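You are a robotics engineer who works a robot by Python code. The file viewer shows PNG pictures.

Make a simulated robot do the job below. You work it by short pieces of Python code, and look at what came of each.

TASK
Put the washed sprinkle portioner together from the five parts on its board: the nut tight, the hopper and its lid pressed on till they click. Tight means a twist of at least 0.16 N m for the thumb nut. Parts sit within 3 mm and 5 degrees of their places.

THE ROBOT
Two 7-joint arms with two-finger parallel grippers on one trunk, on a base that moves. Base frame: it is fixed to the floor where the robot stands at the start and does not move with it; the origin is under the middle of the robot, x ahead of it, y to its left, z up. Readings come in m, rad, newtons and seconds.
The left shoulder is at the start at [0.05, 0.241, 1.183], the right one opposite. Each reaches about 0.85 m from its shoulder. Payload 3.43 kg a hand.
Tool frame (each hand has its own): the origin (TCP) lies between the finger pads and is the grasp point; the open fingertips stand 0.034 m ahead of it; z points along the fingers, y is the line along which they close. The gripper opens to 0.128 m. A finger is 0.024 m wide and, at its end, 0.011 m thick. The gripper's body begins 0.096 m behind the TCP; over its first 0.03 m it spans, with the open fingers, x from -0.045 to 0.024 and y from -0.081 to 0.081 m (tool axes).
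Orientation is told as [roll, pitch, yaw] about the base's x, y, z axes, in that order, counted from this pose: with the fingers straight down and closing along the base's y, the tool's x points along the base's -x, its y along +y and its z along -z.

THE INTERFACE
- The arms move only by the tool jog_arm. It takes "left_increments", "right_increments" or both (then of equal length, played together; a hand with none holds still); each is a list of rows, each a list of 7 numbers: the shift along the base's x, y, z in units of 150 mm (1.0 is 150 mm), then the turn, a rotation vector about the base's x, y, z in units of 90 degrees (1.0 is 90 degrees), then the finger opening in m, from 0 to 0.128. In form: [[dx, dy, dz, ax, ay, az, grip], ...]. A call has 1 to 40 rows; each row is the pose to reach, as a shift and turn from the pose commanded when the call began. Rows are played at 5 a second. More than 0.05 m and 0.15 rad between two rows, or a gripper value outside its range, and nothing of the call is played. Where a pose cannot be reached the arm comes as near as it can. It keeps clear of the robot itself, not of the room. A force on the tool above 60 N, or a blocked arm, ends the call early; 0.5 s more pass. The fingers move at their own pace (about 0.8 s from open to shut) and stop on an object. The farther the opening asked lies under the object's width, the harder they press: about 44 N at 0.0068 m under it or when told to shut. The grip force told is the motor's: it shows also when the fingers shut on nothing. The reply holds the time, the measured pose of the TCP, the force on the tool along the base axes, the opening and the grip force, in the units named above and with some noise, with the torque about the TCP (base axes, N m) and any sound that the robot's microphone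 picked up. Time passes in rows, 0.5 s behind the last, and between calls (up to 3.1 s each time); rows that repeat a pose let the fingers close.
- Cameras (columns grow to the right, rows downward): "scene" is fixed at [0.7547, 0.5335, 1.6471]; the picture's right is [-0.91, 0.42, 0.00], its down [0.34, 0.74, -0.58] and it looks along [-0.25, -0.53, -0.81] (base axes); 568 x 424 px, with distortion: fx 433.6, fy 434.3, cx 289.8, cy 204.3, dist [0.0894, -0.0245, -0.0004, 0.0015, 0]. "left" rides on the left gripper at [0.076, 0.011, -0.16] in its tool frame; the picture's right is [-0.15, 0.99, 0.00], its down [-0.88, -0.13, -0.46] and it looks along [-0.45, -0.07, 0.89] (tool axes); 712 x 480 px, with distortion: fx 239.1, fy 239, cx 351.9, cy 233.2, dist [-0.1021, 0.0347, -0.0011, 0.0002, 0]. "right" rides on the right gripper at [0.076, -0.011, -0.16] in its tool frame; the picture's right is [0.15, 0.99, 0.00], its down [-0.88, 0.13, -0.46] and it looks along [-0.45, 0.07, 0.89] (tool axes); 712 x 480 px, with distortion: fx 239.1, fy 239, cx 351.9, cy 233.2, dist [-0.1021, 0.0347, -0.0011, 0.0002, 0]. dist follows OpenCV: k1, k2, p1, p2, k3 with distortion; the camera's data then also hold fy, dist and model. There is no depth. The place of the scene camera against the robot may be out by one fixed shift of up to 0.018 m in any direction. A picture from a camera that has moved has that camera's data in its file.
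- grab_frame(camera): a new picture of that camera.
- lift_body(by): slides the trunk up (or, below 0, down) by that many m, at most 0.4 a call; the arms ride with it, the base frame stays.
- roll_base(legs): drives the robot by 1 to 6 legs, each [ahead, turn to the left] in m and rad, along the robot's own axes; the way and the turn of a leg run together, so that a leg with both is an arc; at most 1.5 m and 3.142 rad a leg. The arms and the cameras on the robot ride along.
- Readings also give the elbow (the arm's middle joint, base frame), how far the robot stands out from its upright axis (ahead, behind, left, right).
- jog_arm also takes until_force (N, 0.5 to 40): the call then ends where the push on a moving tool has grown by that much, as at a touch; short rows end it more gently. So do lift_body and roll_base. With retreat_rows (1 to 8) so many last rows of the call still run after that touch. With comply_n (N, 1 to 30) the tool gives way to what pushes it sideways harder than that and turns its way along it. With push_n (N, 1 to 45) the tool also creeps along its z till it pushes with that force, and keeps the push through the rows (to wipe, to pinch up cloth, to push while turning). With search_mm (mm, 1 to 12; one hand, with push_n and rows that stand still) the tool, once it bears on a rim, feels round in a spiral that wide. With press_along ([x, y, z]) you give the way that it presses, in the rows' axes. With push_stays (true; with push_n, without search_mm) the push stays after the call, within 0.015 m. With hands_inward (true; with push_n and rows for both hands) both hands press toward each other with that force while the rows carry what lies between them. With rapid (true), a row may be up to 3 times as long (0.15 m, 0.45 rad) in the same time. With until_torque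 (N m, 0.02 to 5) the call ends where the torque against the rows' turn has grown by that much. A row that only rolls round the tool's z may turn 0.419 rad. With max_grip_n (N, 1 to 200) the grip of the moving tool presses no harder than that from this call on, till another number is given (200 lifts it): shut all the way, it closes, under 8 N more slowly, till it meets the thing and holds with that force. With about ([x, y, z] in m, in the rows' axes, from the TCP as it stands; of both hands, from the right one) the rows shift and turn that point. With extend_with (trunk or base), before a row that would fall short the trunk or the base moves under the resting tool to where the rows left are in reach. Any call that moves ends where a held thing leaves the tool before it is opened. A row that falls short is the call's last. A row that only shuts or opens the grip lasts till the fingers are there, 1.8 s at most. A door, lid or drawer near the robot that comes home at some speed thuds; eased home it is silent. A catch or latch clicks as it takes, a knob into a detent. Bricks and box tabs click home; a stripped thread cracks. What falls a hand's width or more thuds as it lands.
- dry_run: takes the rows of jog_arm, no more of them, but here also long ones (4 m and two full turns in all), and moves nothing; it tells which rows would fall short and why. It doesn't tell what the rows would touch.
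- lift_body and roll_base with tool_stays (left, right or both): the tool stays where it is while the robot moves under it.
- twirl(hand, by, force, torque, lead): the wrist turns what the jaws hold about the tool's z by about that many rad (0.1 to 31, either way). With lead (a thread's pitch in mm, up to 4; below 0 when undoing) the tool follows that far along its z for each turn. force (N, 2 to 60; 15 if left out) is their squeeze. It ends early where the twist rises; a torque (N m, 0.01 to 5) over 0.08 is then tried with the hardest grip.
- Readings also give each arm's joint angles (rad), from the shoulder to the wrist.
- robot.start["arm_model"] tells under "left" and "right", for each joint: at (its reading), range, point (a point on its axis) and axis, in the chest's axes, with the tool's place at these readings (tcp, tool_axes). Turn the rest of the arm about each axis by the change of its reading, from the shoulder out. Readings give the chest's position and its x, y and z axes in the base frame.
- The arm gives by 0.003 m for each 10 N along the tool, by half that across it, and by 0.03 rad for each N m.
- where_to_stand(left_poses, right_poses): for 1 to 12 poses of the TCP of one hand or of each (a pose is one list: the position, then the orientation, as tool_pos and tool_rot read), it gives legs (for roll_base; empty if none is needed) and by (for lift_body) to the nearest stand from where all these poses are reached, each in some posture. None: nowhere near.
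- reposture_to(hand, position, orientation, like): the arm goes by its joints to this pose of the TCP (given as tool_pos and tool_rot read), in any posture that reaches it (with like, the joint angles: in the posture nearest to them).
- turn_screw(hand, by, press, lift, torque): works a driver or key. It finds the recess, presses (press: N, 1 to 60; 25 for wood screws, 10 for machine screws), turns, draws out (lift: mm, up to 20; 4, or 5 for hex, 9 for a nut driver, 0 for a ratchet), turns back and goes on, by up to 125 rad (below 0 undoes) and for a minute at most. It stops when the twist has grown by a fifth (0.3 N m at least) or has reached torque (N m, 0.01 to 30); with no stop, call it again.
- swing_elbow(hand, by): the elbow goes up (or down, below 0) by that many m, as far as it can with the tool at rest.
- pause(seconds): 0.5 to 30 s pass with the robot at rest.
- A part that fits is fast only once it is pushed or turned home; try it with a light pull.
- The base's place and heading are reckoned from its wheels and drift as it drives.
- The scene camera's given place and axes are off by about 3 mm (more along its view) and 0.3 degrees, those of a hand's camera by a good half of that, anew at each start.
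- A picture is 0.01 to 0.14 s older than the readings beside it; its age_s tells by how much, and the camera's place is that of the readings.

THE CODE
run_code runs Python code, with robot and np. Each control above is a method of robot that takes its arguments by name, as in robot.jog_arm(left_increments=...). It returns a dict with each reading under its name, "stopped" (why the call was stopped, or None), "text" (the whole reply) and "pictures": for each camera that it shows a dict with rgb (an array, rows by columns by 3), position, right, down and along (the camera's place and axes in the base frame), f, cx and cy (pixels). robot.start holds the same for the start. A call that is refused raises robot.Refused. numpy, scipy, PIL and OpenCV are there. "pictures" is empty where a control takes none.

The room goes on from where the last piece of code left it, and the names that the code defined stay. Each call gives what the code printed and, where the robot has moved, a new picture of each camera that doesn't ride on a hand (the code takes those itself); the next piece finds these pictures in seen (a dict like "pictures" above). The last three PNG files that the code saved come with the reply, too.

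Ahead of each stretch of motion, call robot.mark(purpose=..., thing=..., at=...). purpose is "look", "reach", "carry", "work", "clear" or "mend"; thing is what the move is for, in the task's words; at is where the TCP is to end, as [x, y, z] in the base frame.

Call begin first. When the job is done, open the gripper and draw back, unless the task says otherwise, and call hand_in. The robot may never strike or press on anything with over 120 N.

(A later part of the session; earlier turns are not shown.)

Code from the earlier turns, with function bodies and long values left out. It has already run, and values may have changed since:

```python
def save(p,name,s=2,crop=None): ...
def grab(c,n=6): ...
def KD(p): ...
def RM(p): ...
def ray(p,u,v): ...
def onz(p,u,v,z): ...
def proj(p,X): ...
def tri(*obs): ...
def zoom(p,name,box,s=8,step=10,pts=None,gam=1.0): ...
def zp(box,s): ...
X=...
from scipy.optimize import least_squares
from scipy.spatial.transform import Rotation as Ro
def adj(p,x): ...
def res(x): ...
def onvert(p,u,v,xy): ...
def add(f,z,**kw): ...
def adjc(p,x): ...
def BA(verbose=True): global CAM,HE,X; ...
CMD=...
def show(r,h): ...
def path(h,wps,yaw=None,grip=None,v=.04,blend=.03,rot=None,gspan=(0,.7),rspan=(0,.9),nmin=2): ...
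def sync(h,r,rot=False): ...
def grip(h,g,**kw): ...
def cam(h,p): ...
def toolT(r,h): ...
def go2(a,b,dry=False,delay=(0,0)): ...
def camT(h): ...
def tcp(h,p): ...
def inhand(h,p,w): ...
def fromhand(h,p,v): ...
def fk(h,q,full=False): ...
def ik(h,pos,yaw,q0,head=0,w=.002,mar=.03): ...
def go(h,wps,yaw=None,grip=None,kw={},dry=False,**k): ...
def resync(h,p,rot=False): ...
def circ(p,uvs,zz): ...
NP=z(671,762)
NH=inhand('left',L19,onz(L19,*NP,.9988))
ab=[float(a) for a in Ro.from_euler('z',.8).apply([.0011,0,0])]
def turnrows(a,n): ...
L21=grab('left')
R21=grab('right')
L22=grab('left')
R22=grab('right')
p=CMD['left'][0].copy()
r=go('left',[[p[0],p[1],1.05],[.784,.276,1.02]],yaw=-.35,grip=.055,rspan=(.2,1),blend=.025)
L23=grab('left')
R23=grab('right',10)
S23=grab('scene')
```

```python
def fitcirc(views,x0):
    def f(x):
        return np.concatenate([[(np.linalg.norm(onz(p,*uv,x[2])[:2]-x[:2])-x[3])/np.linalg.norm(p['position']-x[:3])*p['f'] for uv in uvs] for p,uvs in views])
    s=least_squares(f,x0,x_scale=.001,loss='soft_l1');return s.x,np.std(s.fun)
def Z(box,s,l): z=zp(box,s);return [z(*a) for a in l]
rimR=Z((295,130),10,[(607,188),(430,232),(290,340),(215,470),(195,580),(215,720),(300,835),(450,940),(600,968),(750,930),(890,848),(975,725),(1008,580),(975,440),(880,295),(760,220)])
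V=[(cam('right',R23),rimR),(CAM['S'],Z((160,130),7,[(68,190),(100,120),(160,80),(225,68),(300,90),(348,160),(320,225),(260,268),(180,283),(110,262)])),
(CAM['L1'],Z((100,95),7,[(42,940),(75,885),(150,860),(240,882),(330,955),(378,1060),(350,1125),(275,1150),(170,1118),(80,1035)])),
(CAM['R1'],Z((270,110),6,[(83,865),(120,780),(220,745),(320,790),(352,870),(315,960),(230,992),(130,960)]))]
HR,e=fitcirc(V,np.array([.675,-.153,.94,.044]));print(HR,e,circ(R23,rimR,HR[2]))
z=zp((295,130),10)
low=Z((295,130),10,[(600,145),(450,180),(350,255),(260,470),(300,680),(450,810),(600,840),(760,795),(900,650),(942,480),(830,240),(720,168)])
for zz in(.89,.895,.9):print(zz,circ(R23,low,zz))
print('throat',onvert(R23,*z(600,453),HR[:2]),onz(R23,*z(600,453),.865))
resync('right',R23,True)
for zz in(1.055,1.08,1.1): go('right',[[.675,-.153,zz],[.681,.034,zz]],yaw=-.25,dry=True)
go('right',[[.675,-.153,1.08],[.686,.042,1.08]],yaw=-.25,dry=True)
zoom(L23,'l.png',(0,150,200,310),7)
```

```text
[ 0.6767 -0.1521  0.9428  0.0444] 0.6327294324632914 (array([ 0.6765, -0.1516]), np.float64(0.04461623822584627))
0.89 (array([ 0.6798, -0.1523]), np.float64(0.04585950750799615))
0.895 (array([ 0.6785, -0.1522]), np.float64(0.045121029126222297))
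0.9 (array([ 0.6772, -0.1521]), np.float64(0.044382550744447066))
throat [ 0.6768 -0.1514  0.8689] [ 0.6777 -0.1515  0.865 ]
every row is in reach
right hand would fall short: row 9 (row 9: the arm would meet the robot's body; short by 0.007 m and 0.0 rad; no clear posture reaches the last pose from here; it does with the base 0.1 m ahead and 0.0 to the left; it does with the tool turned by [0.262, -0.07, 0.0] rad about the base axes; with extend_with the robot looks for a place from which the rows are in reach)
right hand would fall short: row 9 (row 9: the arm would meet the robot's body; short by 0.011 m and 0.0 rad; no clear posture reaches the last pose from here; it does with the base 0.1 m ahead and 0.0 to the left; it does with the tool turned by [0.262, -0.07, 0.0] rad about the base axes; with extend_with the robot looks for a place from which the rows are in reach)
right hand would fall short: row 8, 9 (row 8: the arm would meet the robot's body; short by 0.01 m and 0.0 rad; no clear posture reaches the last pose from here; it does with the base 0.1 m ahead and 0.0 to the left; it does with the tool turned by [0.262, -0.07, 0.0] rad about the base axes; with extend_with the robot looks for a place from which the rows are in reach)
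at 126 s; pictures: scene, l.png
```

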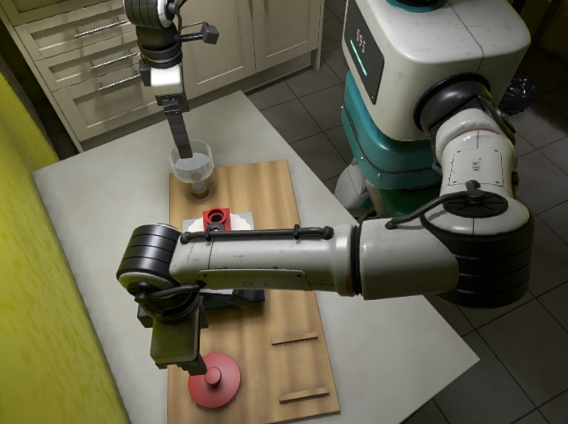

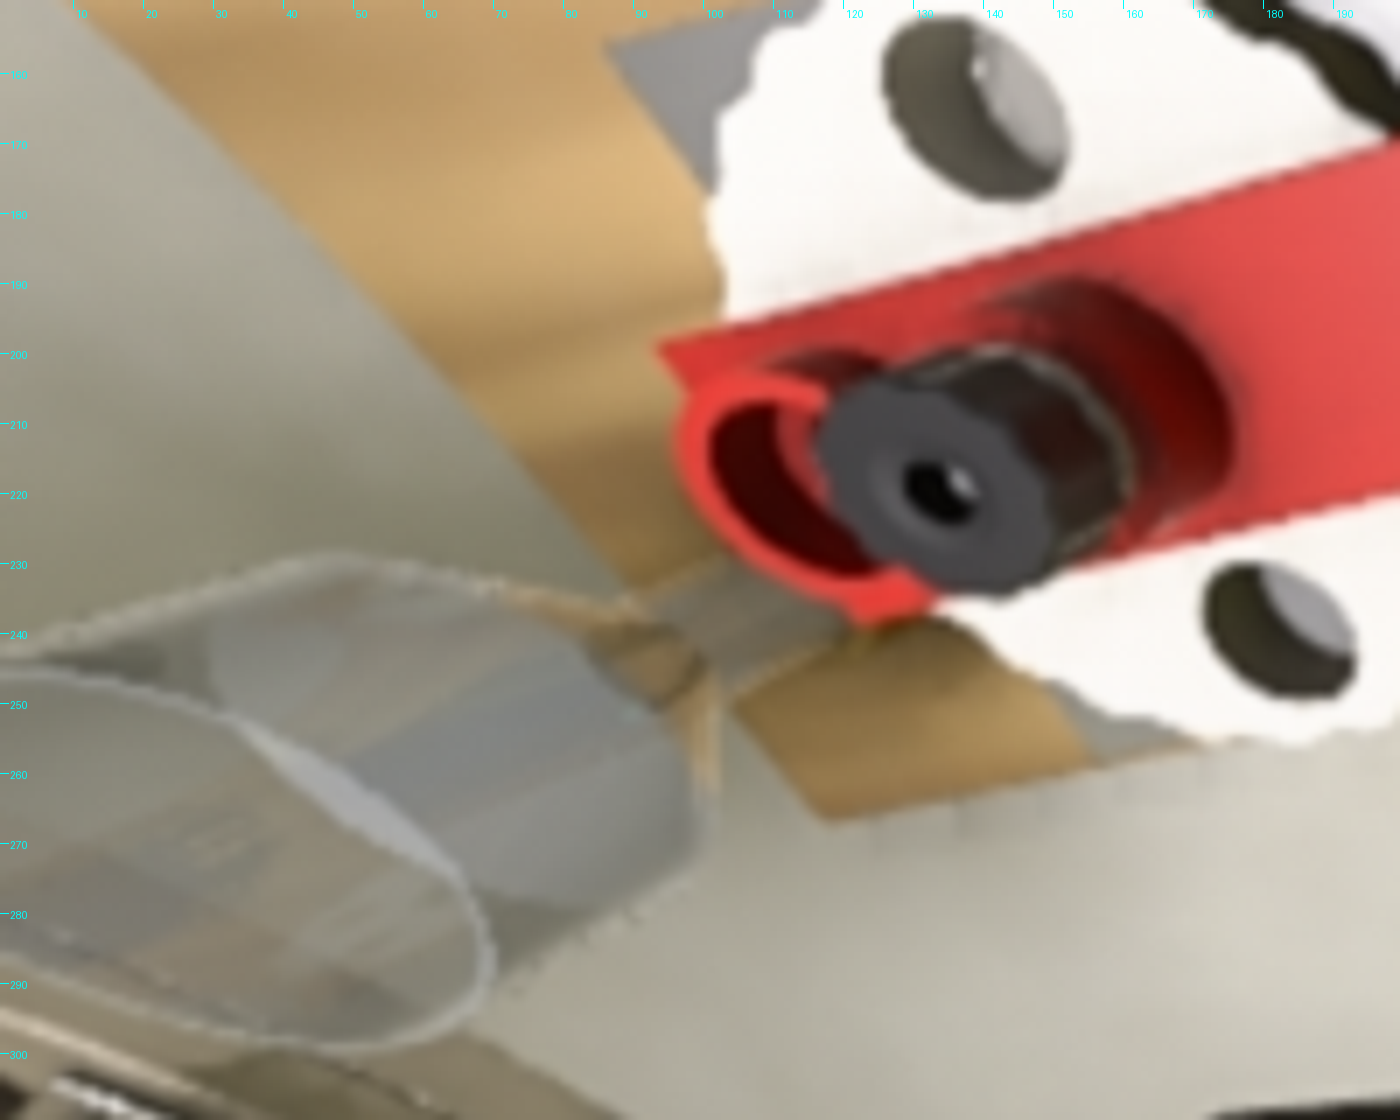

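```python
def dr(h,wps,R):
    p0,R0_,g=CMD[h];w=(R*R0_.inv()).as_rotvec()/(np.pi/2)
    return robot.dry_run(**{h+'_increments':[[float(a) for a in[*((np.array(p)-p0)/.15),*w,g]] for p in wps]})['text'][:170]
for yw,t in[(.6,.15),(.6,.2),(.9,.15),(.3,.2)]:
    print('R',yw,t,dr('right',[[.6766,-.1518,.98],[.6766,-.1518,.922],[.6766,-.1518,1.085],[.681,.034,1.085],[.681,.034,1.045],[.688,.044,1.085]],Ro.from_euler('xyz',[0,-t,yw])))
for yw,t in[(-1.,0),(-1.,.15),(-1.,.22),(-1.3,.2),(-.7,.22)]:
    print('L',yw,t,dr('left',[[.784,.276,.92],[.784,.276,.858],[.784,.276,1.0],[.75,.2,1.135],[.681,.034,1.14],[.681,.034,1.10],[.686,.024,1.14]],Ro.from_euler('xyz',[0,-t,yw])))
```

```text
R 0.6 0.15 every row is in reach
R 0.6 0.2 every row is in reach
R 0.9 0.15 right hand would fall short: row 1, 2, 3, 4 (row 1: joint 7 at its end (1 is at the shoulder); short by 0.003 m and 0.07 rad; another posture of the arm reaches the last 
R 0.3 0.2 every row is in reach
L -1.0 0 left hand would fall short: row 7 (row 7: joint 1, 2 at its end (1 is at the shoulder); short by 0.021 m and 0.0 rad; another posture of the arm reaches the last pose; wi
L -1.0 0.15 every row is in reach
L -1.0 0.22 every row is in reach
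L -1.3 0.2 every row is in reach
L -0.7 0.22 every row is in reach
at 126 s; pictures: scene
```

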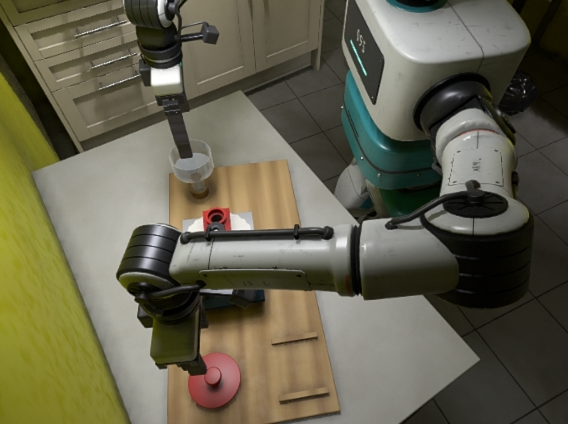

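```python
RH=Ro.from_euler('xyz',[0,-.17,.35])
print(dr('right',[[.6766,-.1518,.98],[.6766,-.1518,.922],[.6766,-.1518,1.085],[.681,.034,1.085],[.681,.034,1.045],[.688,.044,1.085]],RH))
robot.mark(purpose='reach',thing='hopper',at=[.6766,-.1518,.922])
r=go('right',[[.6766,-.1518,.922]],rot=RH,grip=.115,rspan=(0,.8))
R24=grab('right');print(tcp('right',R24))
def ring(c,rad,zz,n=36): return np.array([[c[0]+rad*np.cos(a),c[1]+rad*np.sin(a),zz] for a in np.linspace(0,2*np.pi,n,endpoint=False)])
t=tcp('right',R24)[0]
zoom(R24,'r.png',(250,140,460,330),6,pts=proj(R24,np.r_[ring(t,.0445,.9428),ring(t,.0445,.9),ring(t,.0135,.868,12),ring(t,.0135,.81,12)]))
```

```text
every row is in reach
right t 128.6 stop: None pos [0.6759, -0.1496, 0.9224] rot [0.0, -0.168, 0.348] F [-1.3, 0.0, 0.1] T [0.0, 0.0, -0.02] w 0.1143 gf 0.1
  > right joints allow a turn about the tool's z of: [5.76, -0.524]
(array([ 0.6774, -0.1505,  0.9218]), array([ 0.0027, -0.1676,  0.3473]))
at 129 s; pictures: scene, r.png
```

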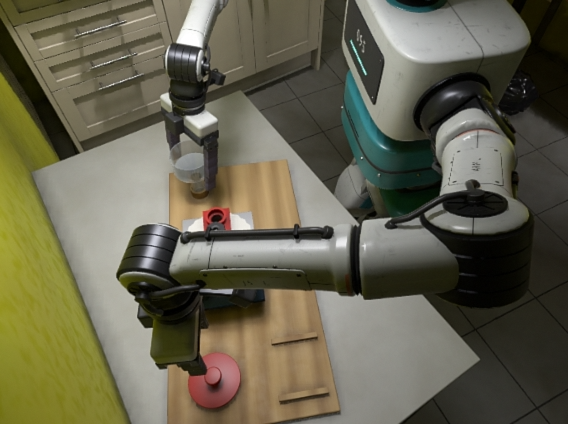

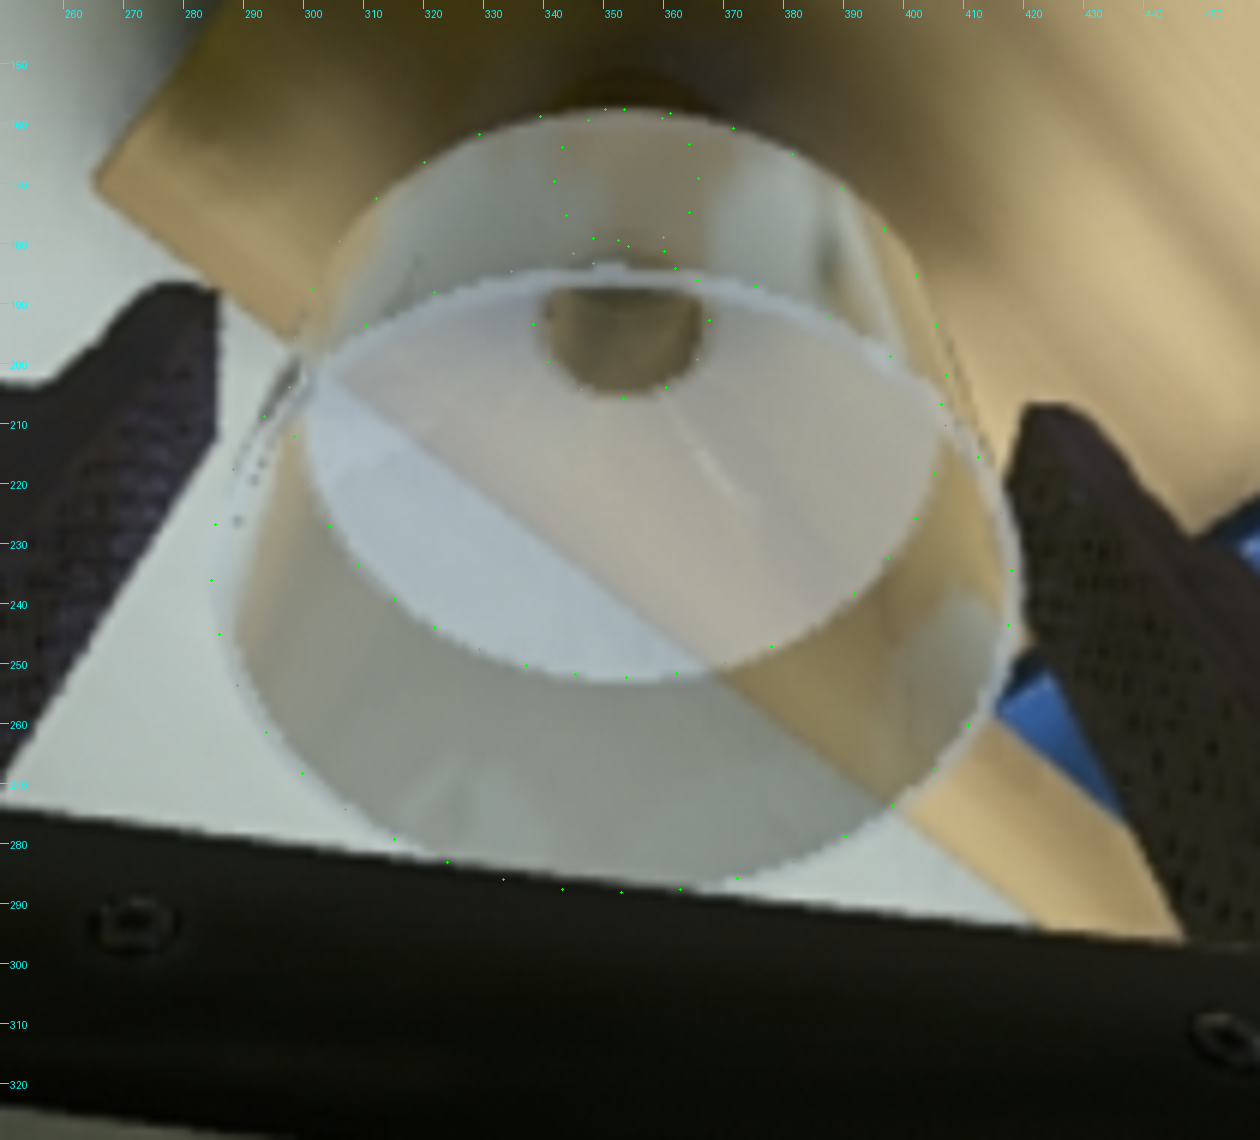

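```python
r=grip('right',0.0)
R25=grab('right');resync('right',R25);p=CMD['right'][0].copy();print(tcp('right',R25))
assert r['right_grip_width']>.08
robot.mark(purpose='carry',thing='hopper',at=[.6808,.034,1.058])
r=go('right',[[p[0],p[1],1.09],[.6808,.034,1.09],[.6808,.034,1.079]],blend=.06)
R26=grab('right');L26=grab('left');S26=grab('scene');print(tcp('right',R26))
t=tcp('right',R26)[0];dz=t[2]-.9218
SK=np.array([.6808,.0337,.956])
zoom(R26,'r.png',(250,110,460,310),6,pts=proj(R26,np.r_[ring(t,.0445,.9428+dz),ring(t,.0445,.9+dz),ring(t,.0135,.868+dz,12),ring(SK,.0153,SK[2],12)]))
zoom(L26,'l.png',(0,150,200,330),7)
zoom(S26,'s.png',(170,140,270,240),10)
```

```text
right t 129.8 stop: None pos [0.676, -0.1496, 0.9225] rot [0.0, -0.168, 0.348] F [-0.4, -0.1, 0.8] T [0.0, 0.0, 0.02] w 0.0888 gf 43.5
  > right joints allow a turn about the tool's z of: [5.76, -0.524]
(array([ 0.6776, -0.1504,  0.9218]), array([ 0.0026, -0.1675,  0.3471]))
right t 132.8 stop: None pos [0.6793, 0.0331, 1.0787] rot [0.0, -0.168, 0.348] F [0.5, 0.2, 0.0] T [-0.01, -0.04, 0.01] w 0.0888 gf 43.7
  > right joints allow a turn about the tool's z of: [5.411, -0.524]
(array([0.6778, 0.0328, 1.079 ]), array([ 0.0016, -0.1683,  0.3495]))
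at 133 s; pictures: scene, r.png, l.png, s.png
```

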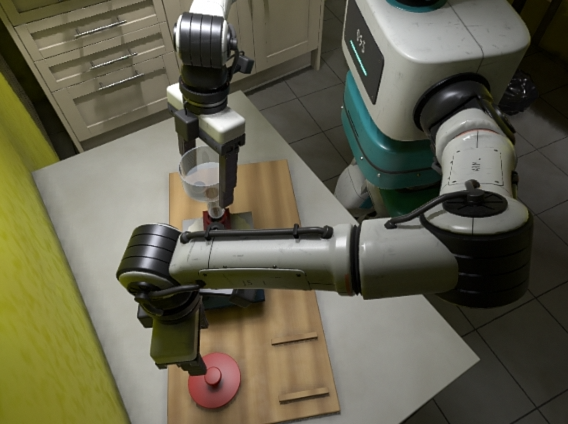

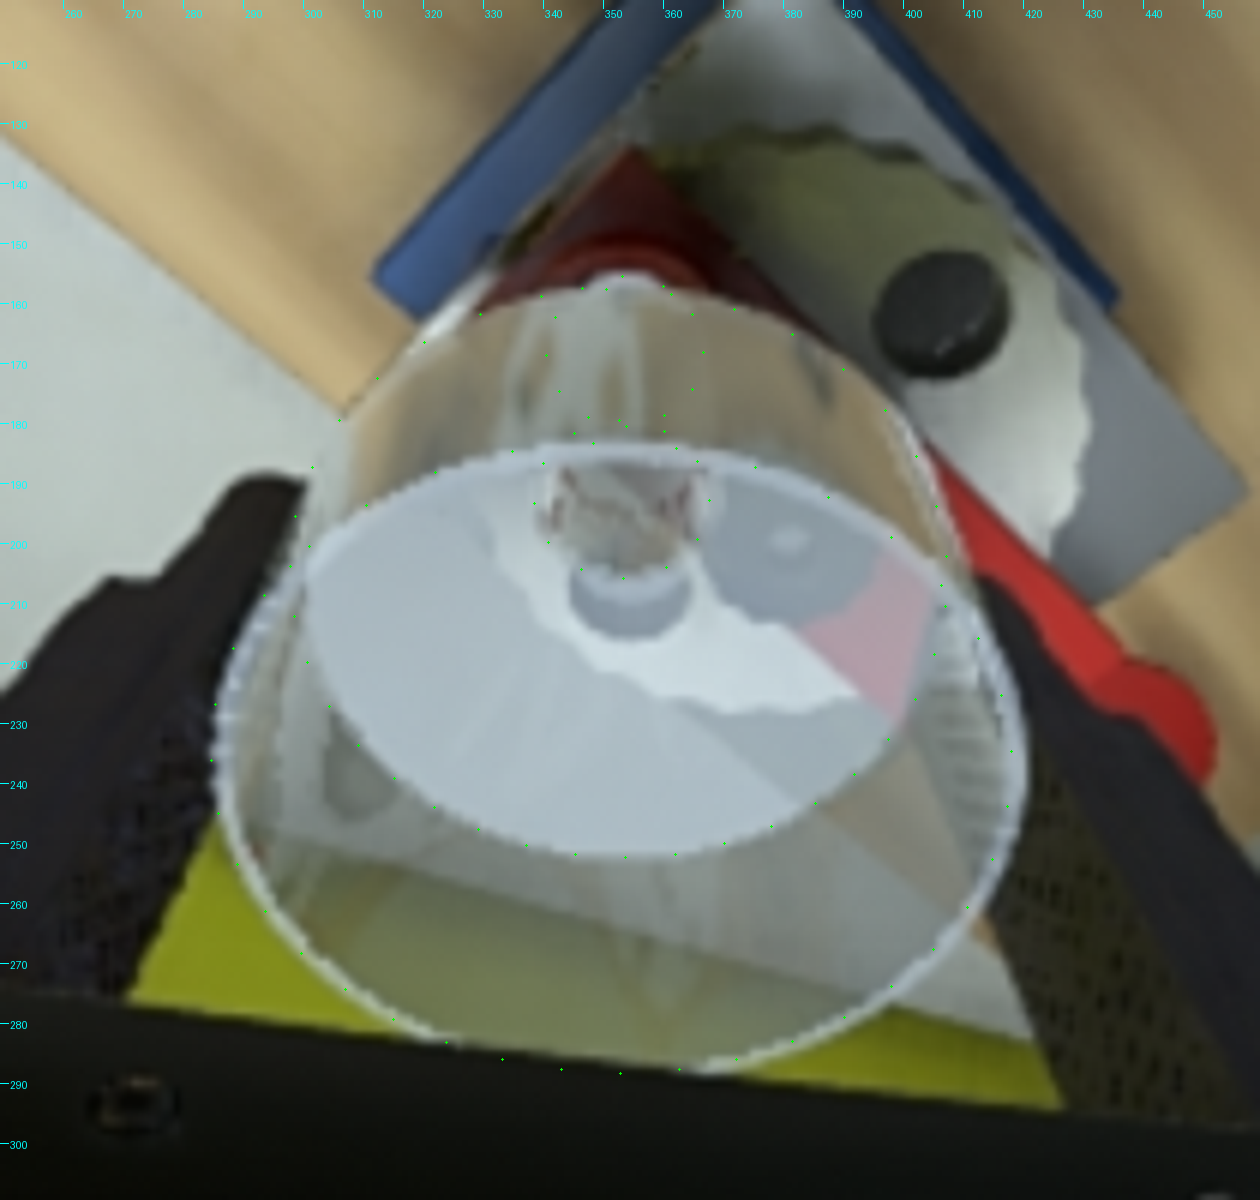

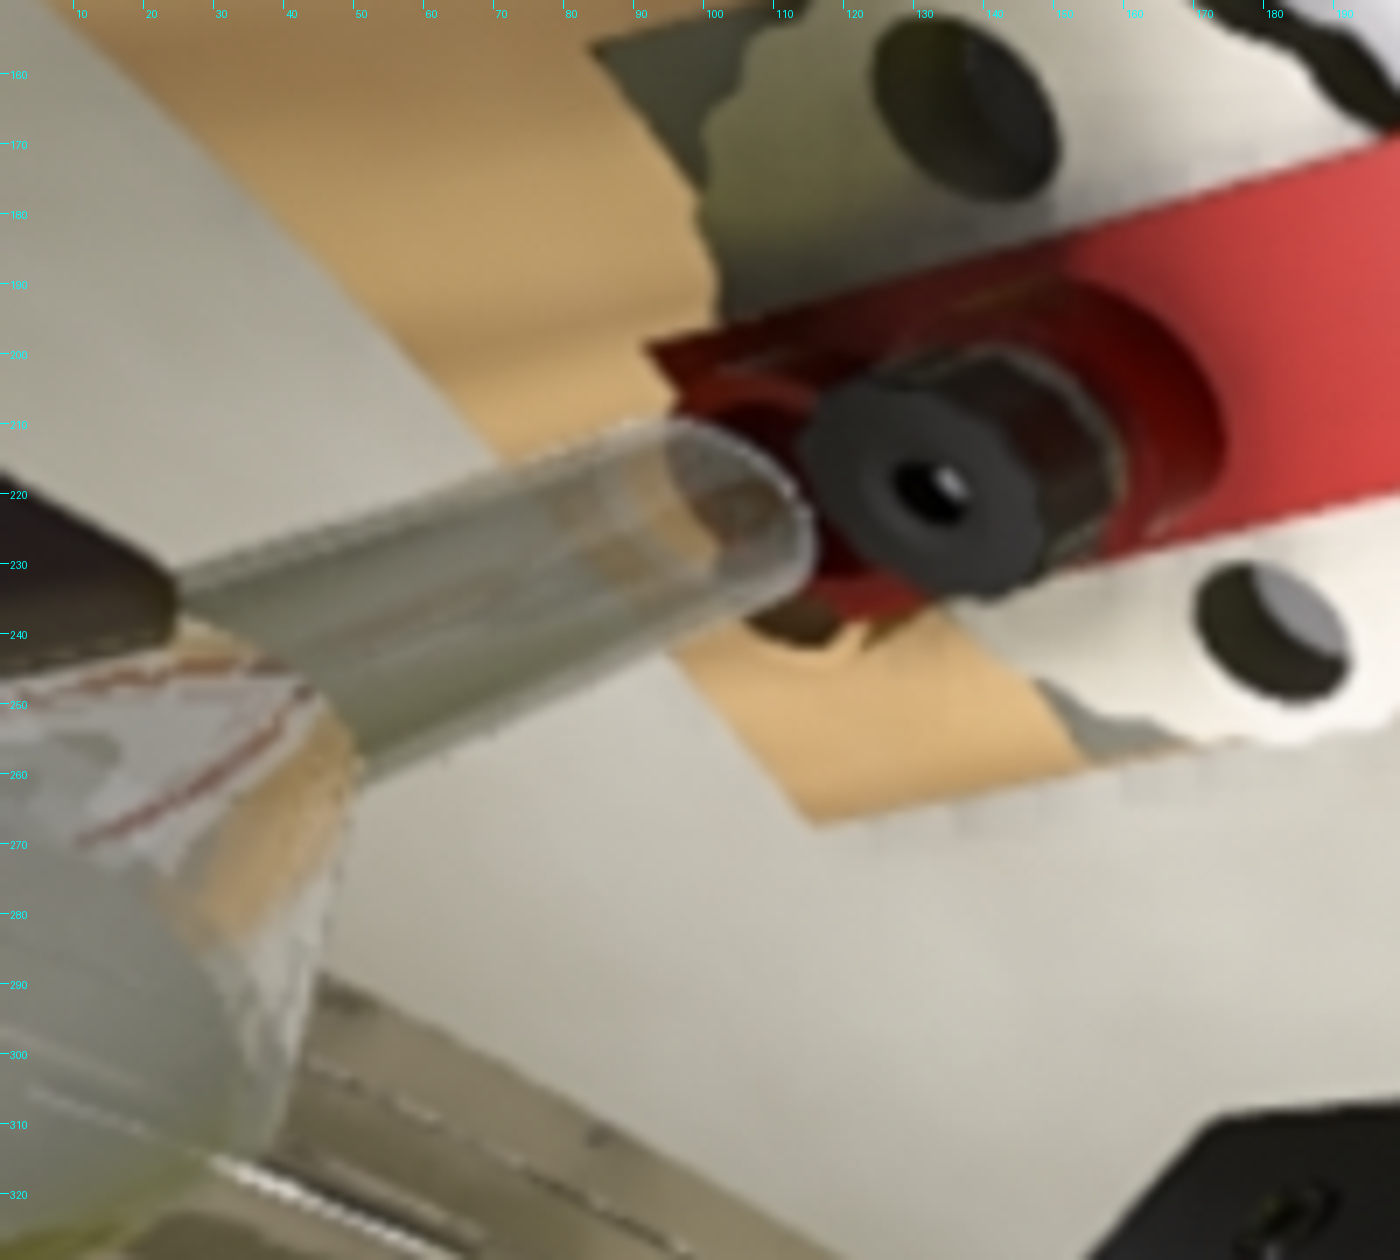

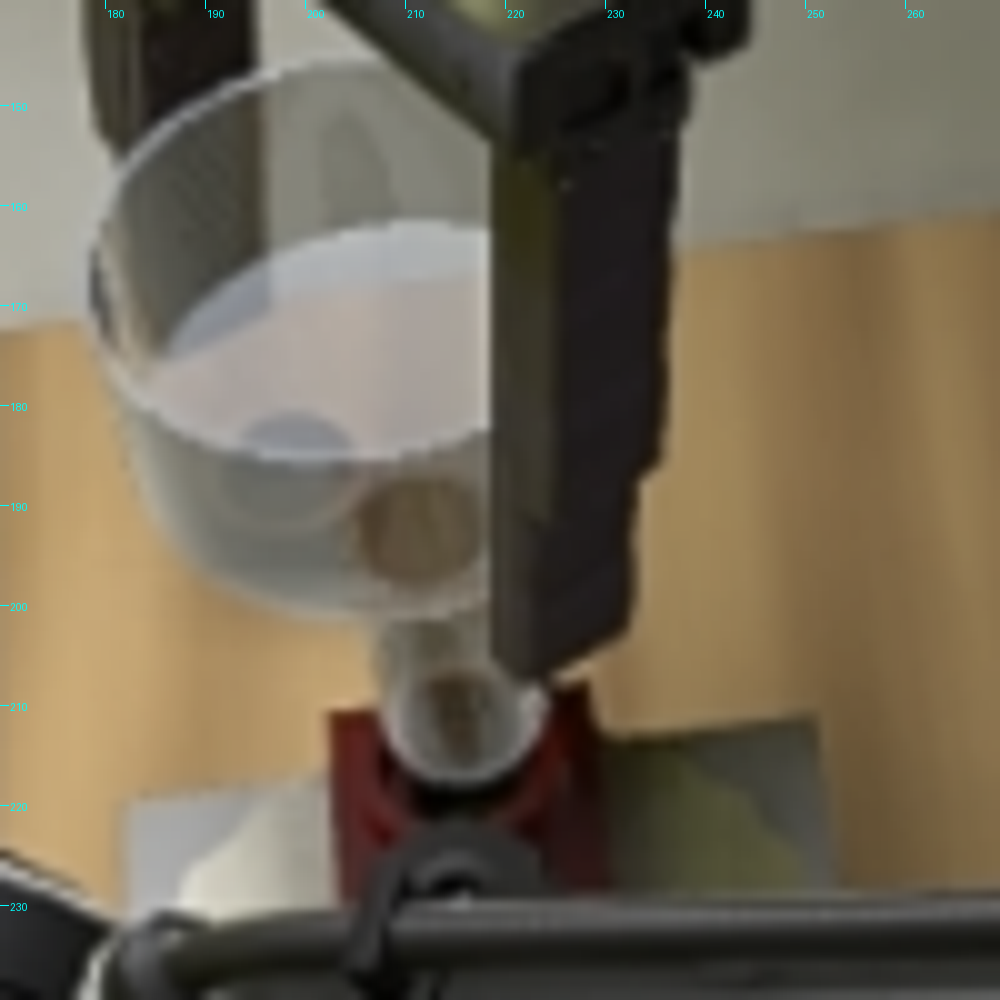

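```python
zb=.809+dz
spL=Z((0,150),7,[(660,419),(700,422),(750,447),(790,482),(815,530),(812,572),(785,600)])
skL=Z((0,150),7,[(775,402),(735,410),(710,450),(725,495),(780,548),(850,578),(890,570)])
spS=Z((170,140),10,[(380,700),(392,745),(425,775),(465,783),(510,768),(540,730),(548,695)])
print('L spout',circ(L26,spL,zb),'socket',circ(L23,skL,.956),circ(L26,[(u-1.6,v+.1) for u,v in skL],.956))
print('S spout',circ(CAM['S'],spS,zb))
def circr(p,uvs,zz,rad):
    Q=np.array([onz(p,*uv,zz)[:2] for uv in uvs]);return least_squares(lambda c:np.linalg.norm(Q-c,axis=1)-rad,SK[:2]).x
print('L',circr(L26,spL,zb,.0147),circr(L26,[(u-1.6,v+.1) for u,v in skL],.956,.0153),'S',circr(CAM['S'],spS,zb,.0147))
print('R w1',onz(R26,*zp((250,110),6)(941,315),X['w1'][2])-X['w1'],'pl1',onz(R26,*zp((250,110),6)(1250,490),X['pl1'][2])-X['pl1'])
print('R',circr(R26,Z((250,110),6,[(590,280),(622,270),(660,280)]),zb,.0147),circr(R26,Z((250,110),6,[(548,275),(580,255),(622,247),(665,255),(700,280)]),.956,.0203))
print('bowl',circ(R26,Z((250,110),6,[(610,440),(450,463),(310,545),(215,720),(225,850),(330,990),(850,1022),(975,915),(1030,760),(975,600),(800,475)]),.9428+dz))
zoom(S23,'s.png',(190,195,240,235),20,5,pts=proj(CAM['S'],ring(SK,.0153,.956,12)))
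zoom(R26,'r.png',(320,130,390,180),16,5,gam=.55)
```

```text
L spout (array([0.6772, 0.0312]), np.float64(0.015225153187443094)) socket (array([0.6819, 0.036 ]), np.float64(0.015028093185730347)) (array([0.6803, 0.0344]), np.float64(0.015009890222760251))
S spout (array([0.6772, 0.0311]), np.float64(0.015945044127352436))
L [0.6774 0.0319] [0.6804 0.0347] S [0.6775 0.0323]
R w1 [-0.0009 -0.0015  0.    ] pl1 [-0.0011 -0.0022  0.    ]
R [0.6763 0.0315] [0.6804 0.0328]
bowl (array([0.6779, 0.0335]), np.float64(0.0455484356553293))
at 133 s; pictures: s.png, r.png
```

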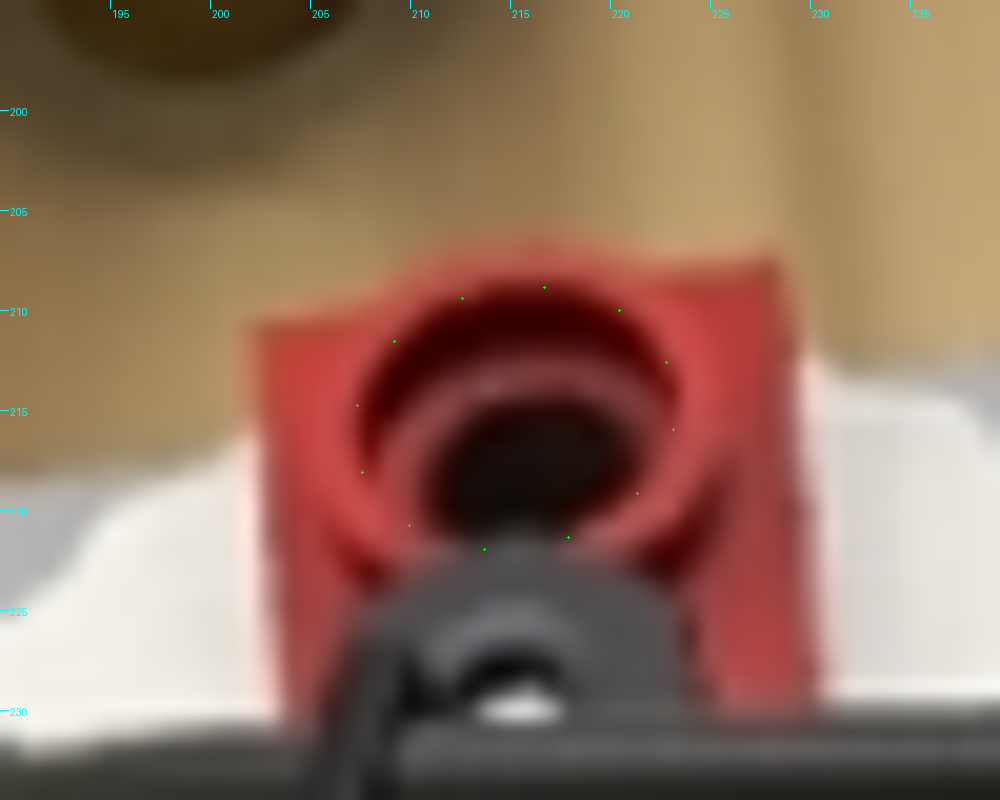

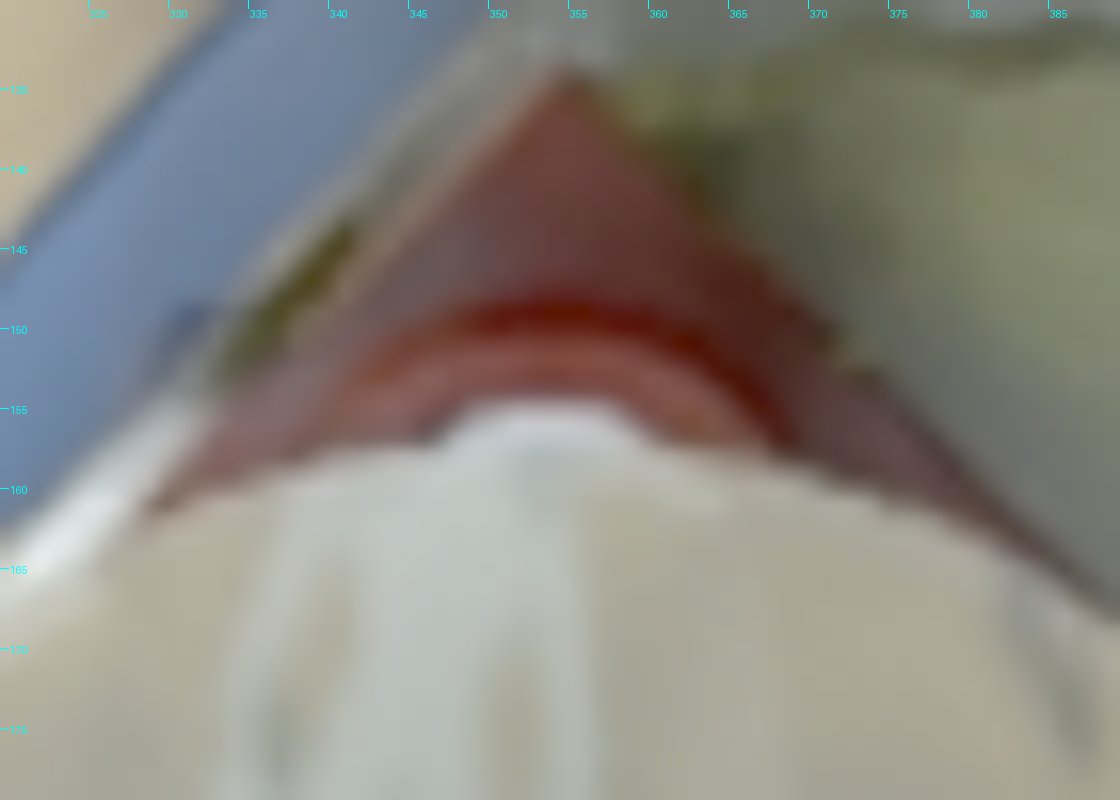

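```python
resync('right',R26);p=CMD['right'][0]+[.0034,.0018,0]
r=go('right',[[p[0],p[1],1.075],[p[0],p[1],1.052]],v=.008,blend=.002,kw=dict(until_force=5))
R27=grab('right');L27=grab('left');S27=grab('scene');print(tcp('right',R27))
zoom(L27,'l.png',(40,180,160,270),10,gam=.6)
zoom(S27,'s.png',(190,195,240,235),20,5,pts=proj(CAM['S'],ring(SK,.0153,.956,12)),gam=.7)
zoom(R27,'r.png',(320,130,390,180),16,5,gam=.55)
```

```text
right t 134.3 stop: stopped in row 4 (right hand): the force on the tool changed by as much as was asked; the commanded pose now lies on the row's line, as far along as the tool got pos [0.6816, 0.0359, 1.0665] rot [0.0, -0.17, 0.348] F [-0.8, -0.3, 1.0] T [-0.03, -0.01, 0.02] w 0.0888 gf 44.0
  > right joints allow a turn about the tool's z of: [5.411, -0.524]
  > stopped in row 4 (right hand): the force on the tool changed by as much as was asked; the commanded pose now lies on the row's line, as far along as the tool got
(array([0.6824, 0.0357, 1.0679]), array([ 0.    , -0.1683,  0.35  ]))
at 134 s; pictures: scene, l.png, s.png, r.png
```

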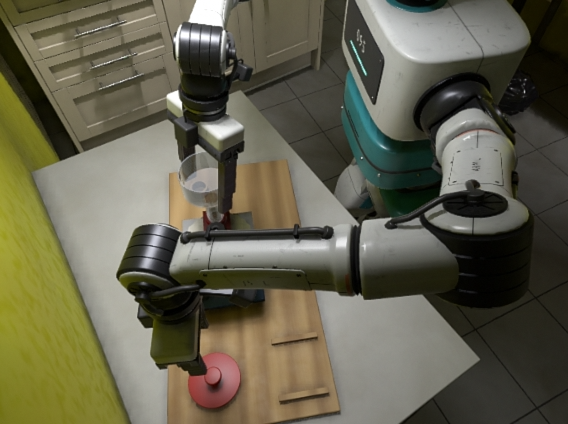

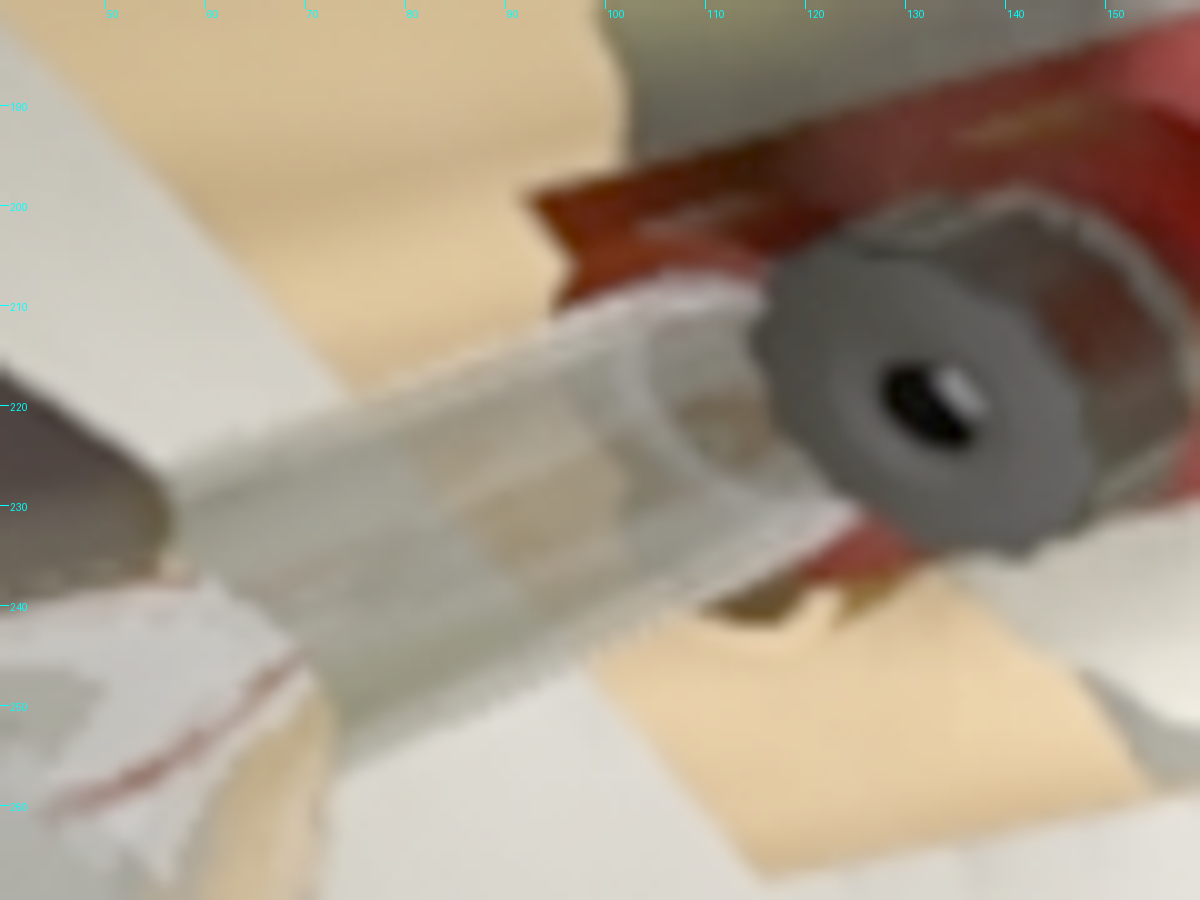

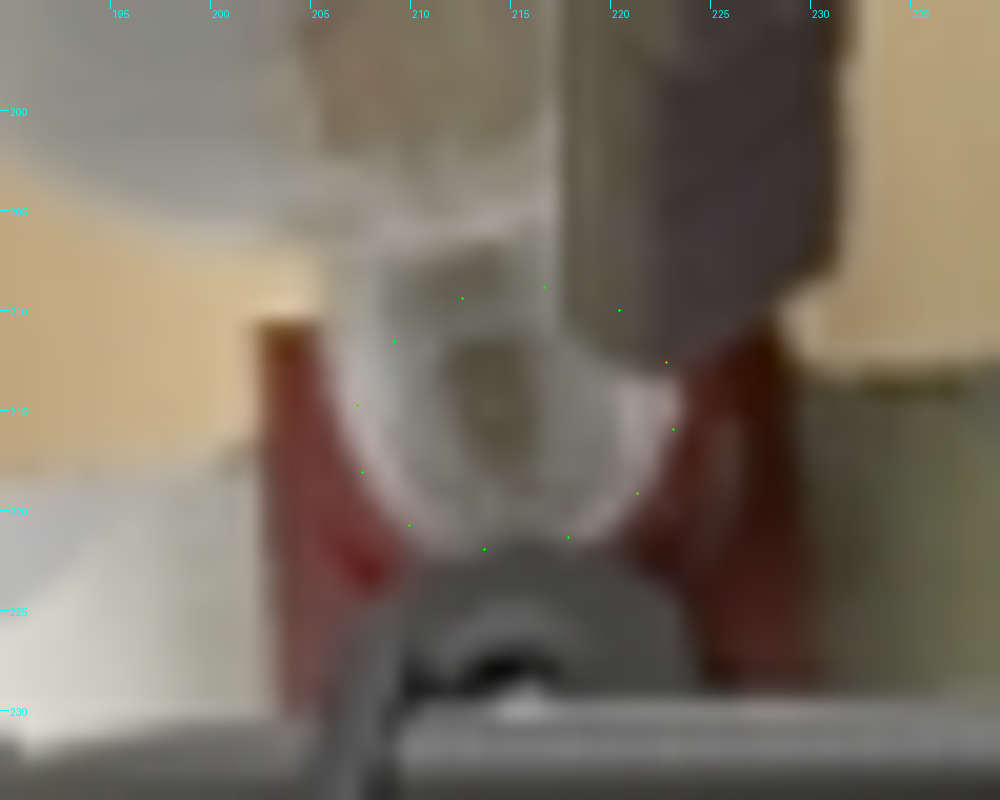

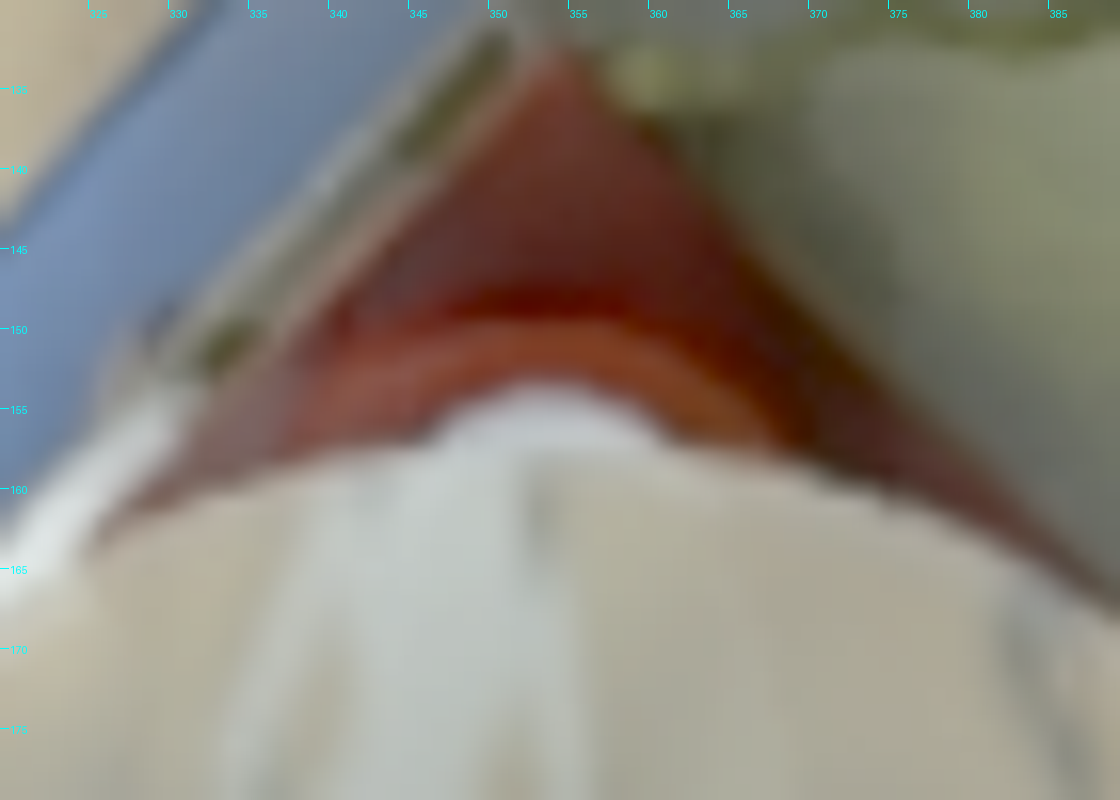

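```python
robot.mark(purpose='work',thing='hopper',at=[.6815,.035,1.056])
r=robot.jog_arm(right_increments=[[0,0,0,0,0,0,0.0]]*3,push_n=25,search_mm=2,press_along=[0,0,-1]);show(r,'right')
R28=grab('right');L28=grab('left');S28=grab('scene');print(tcp('right',R28));resync('right',R28,True)
zoom(L28,'l.png',(40,180,160,270),10,gam=.6)
t=tcp('right',R28)[0];dz=t[2]-.9218
zoom(R28,'r.png',(250,110,460,310),6,pts=proj(R28,np.r_[ring(t,.0445,.9428+dz),ring(t,.0445,.9+dz),ring(t,.0135,.868+dz,12),ring(SK,.0153,SK[2],12)]))
```

```text
right t 138.9 stop: stopped in row 3 (right hand): it sank and bears again, or is held from two sides; the commanded pose is now the measured one pos [0.6809, 0.0342, 1.0568] rot [0.001, -0.168, 0.349] F [0.2, -0.5, 2.4] T [0.02, 0.05, 0.07] w 0.0888 gf 44.0
  > right joints allow a turn about the tool's z of: [5.411, -0.524]
  > the right tool went since the first touch: [-0.0016, -0.0001, -0.0118]
  > heard: snap
  > stopped in row 3 (right hand): it sank and bears again, or is held from two sides; the commanded pose is now the measured one
(array([0.6809, 0.0347, 1.0571]), array([ 0.0018, -0.167 ,  0.3507]))
at 139 s; pictures: scene, l.png, r.png
```

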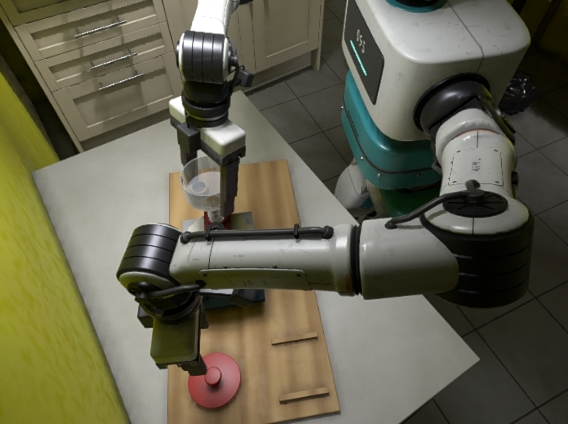

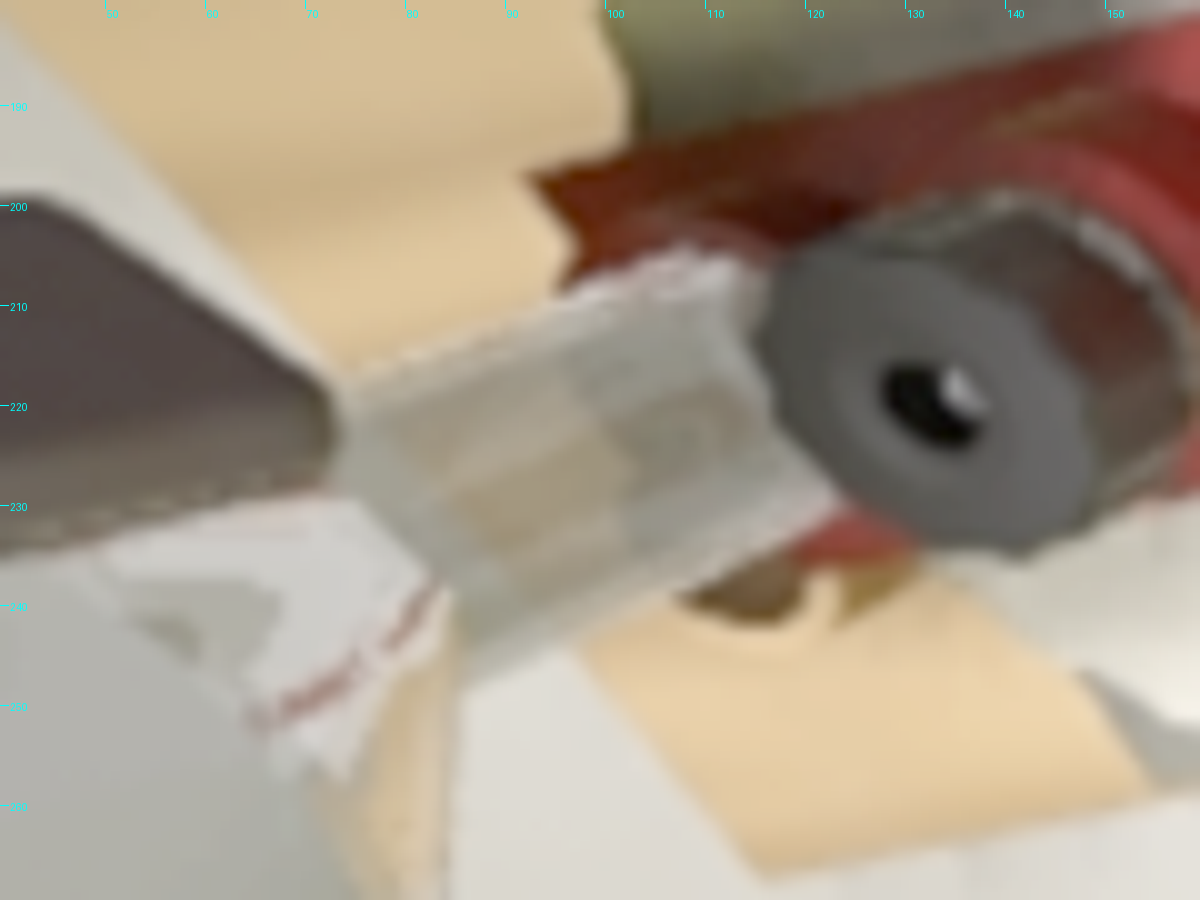

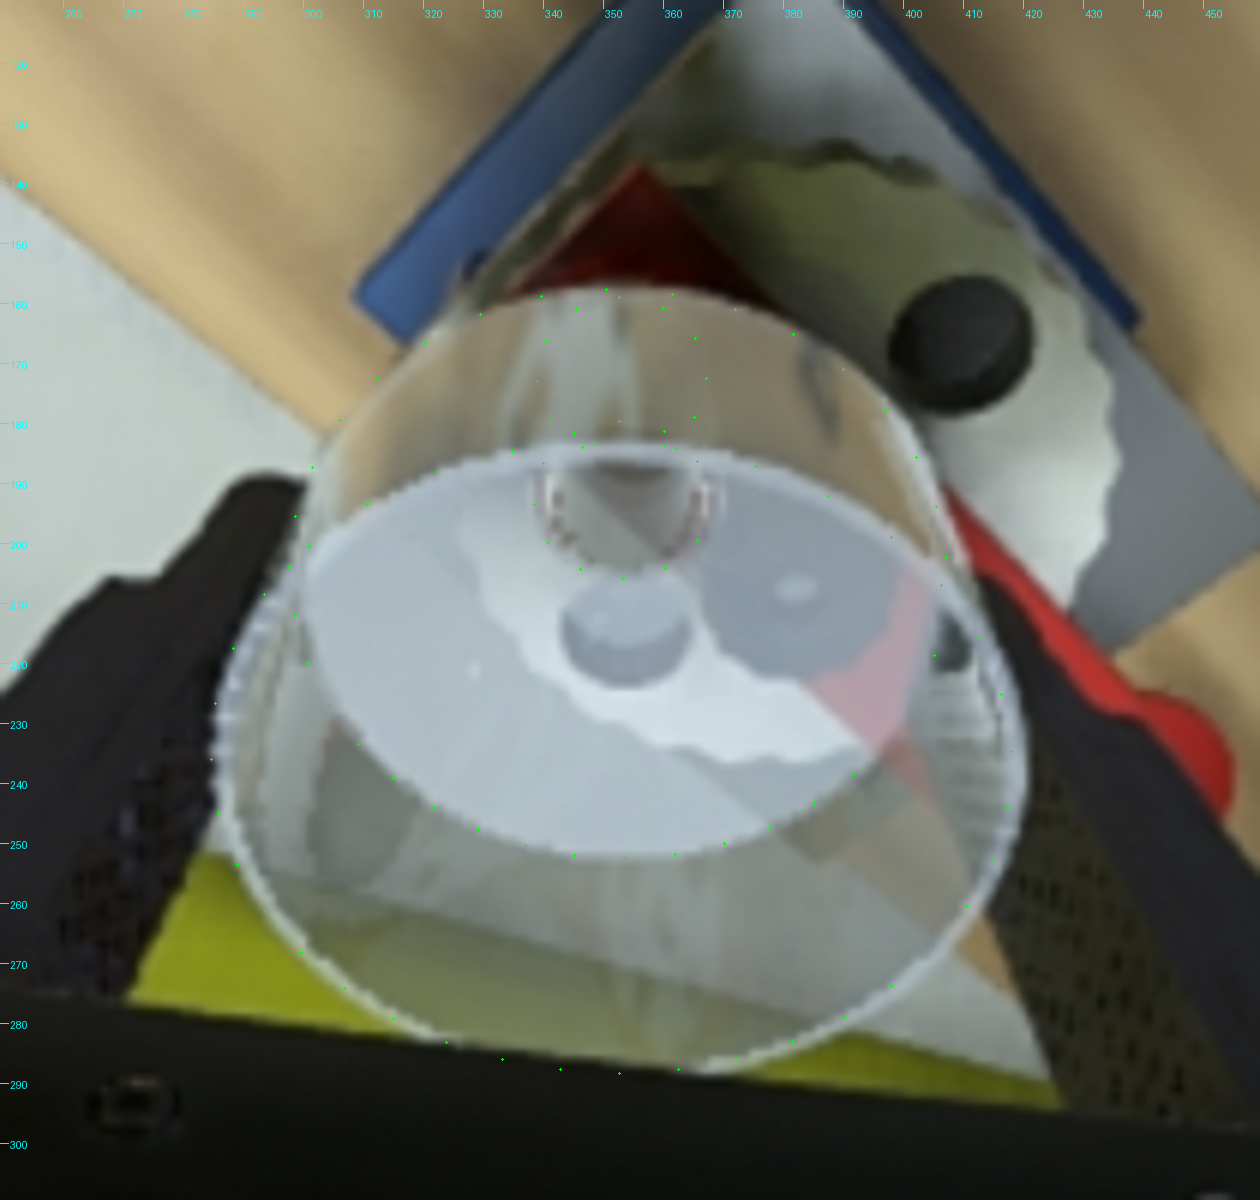

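```python
p=CMD['right'][0].copy()
robot.mark(purpose='work',thing='hopper',at=[p[0],p[1],p[2]+.002])
r=robot.jog_arm(right_increments=[[0,0,.001*i/.15,0,0,0,0.0] for i in range(1,6)],until_force=6);show(r,'right')
R29=grab('right');L29=grab('left');print(tcp('right',R29));resync('right',R29,True)
zoom(L29,'l.png',(0,100,290,330),5,gam=.7)
```

```text
right t 140.1 stop: None pos [0.6805, 0.0349, 1.0591] rot [0.001, -0.164, 0.348] F [-0.6, -0.7, -1.9] T [-0.04, 0.08, 0.06] w 0.0888 gf 43.1
  > right joints allow a turn about the tool's z of: [5.411, -0.524]
(array([0.6798, 0.0345, 1.0609]), array([-0.0001, -0.1636,  0.3508]))
at 140 s; pictures: scene, l.png
```

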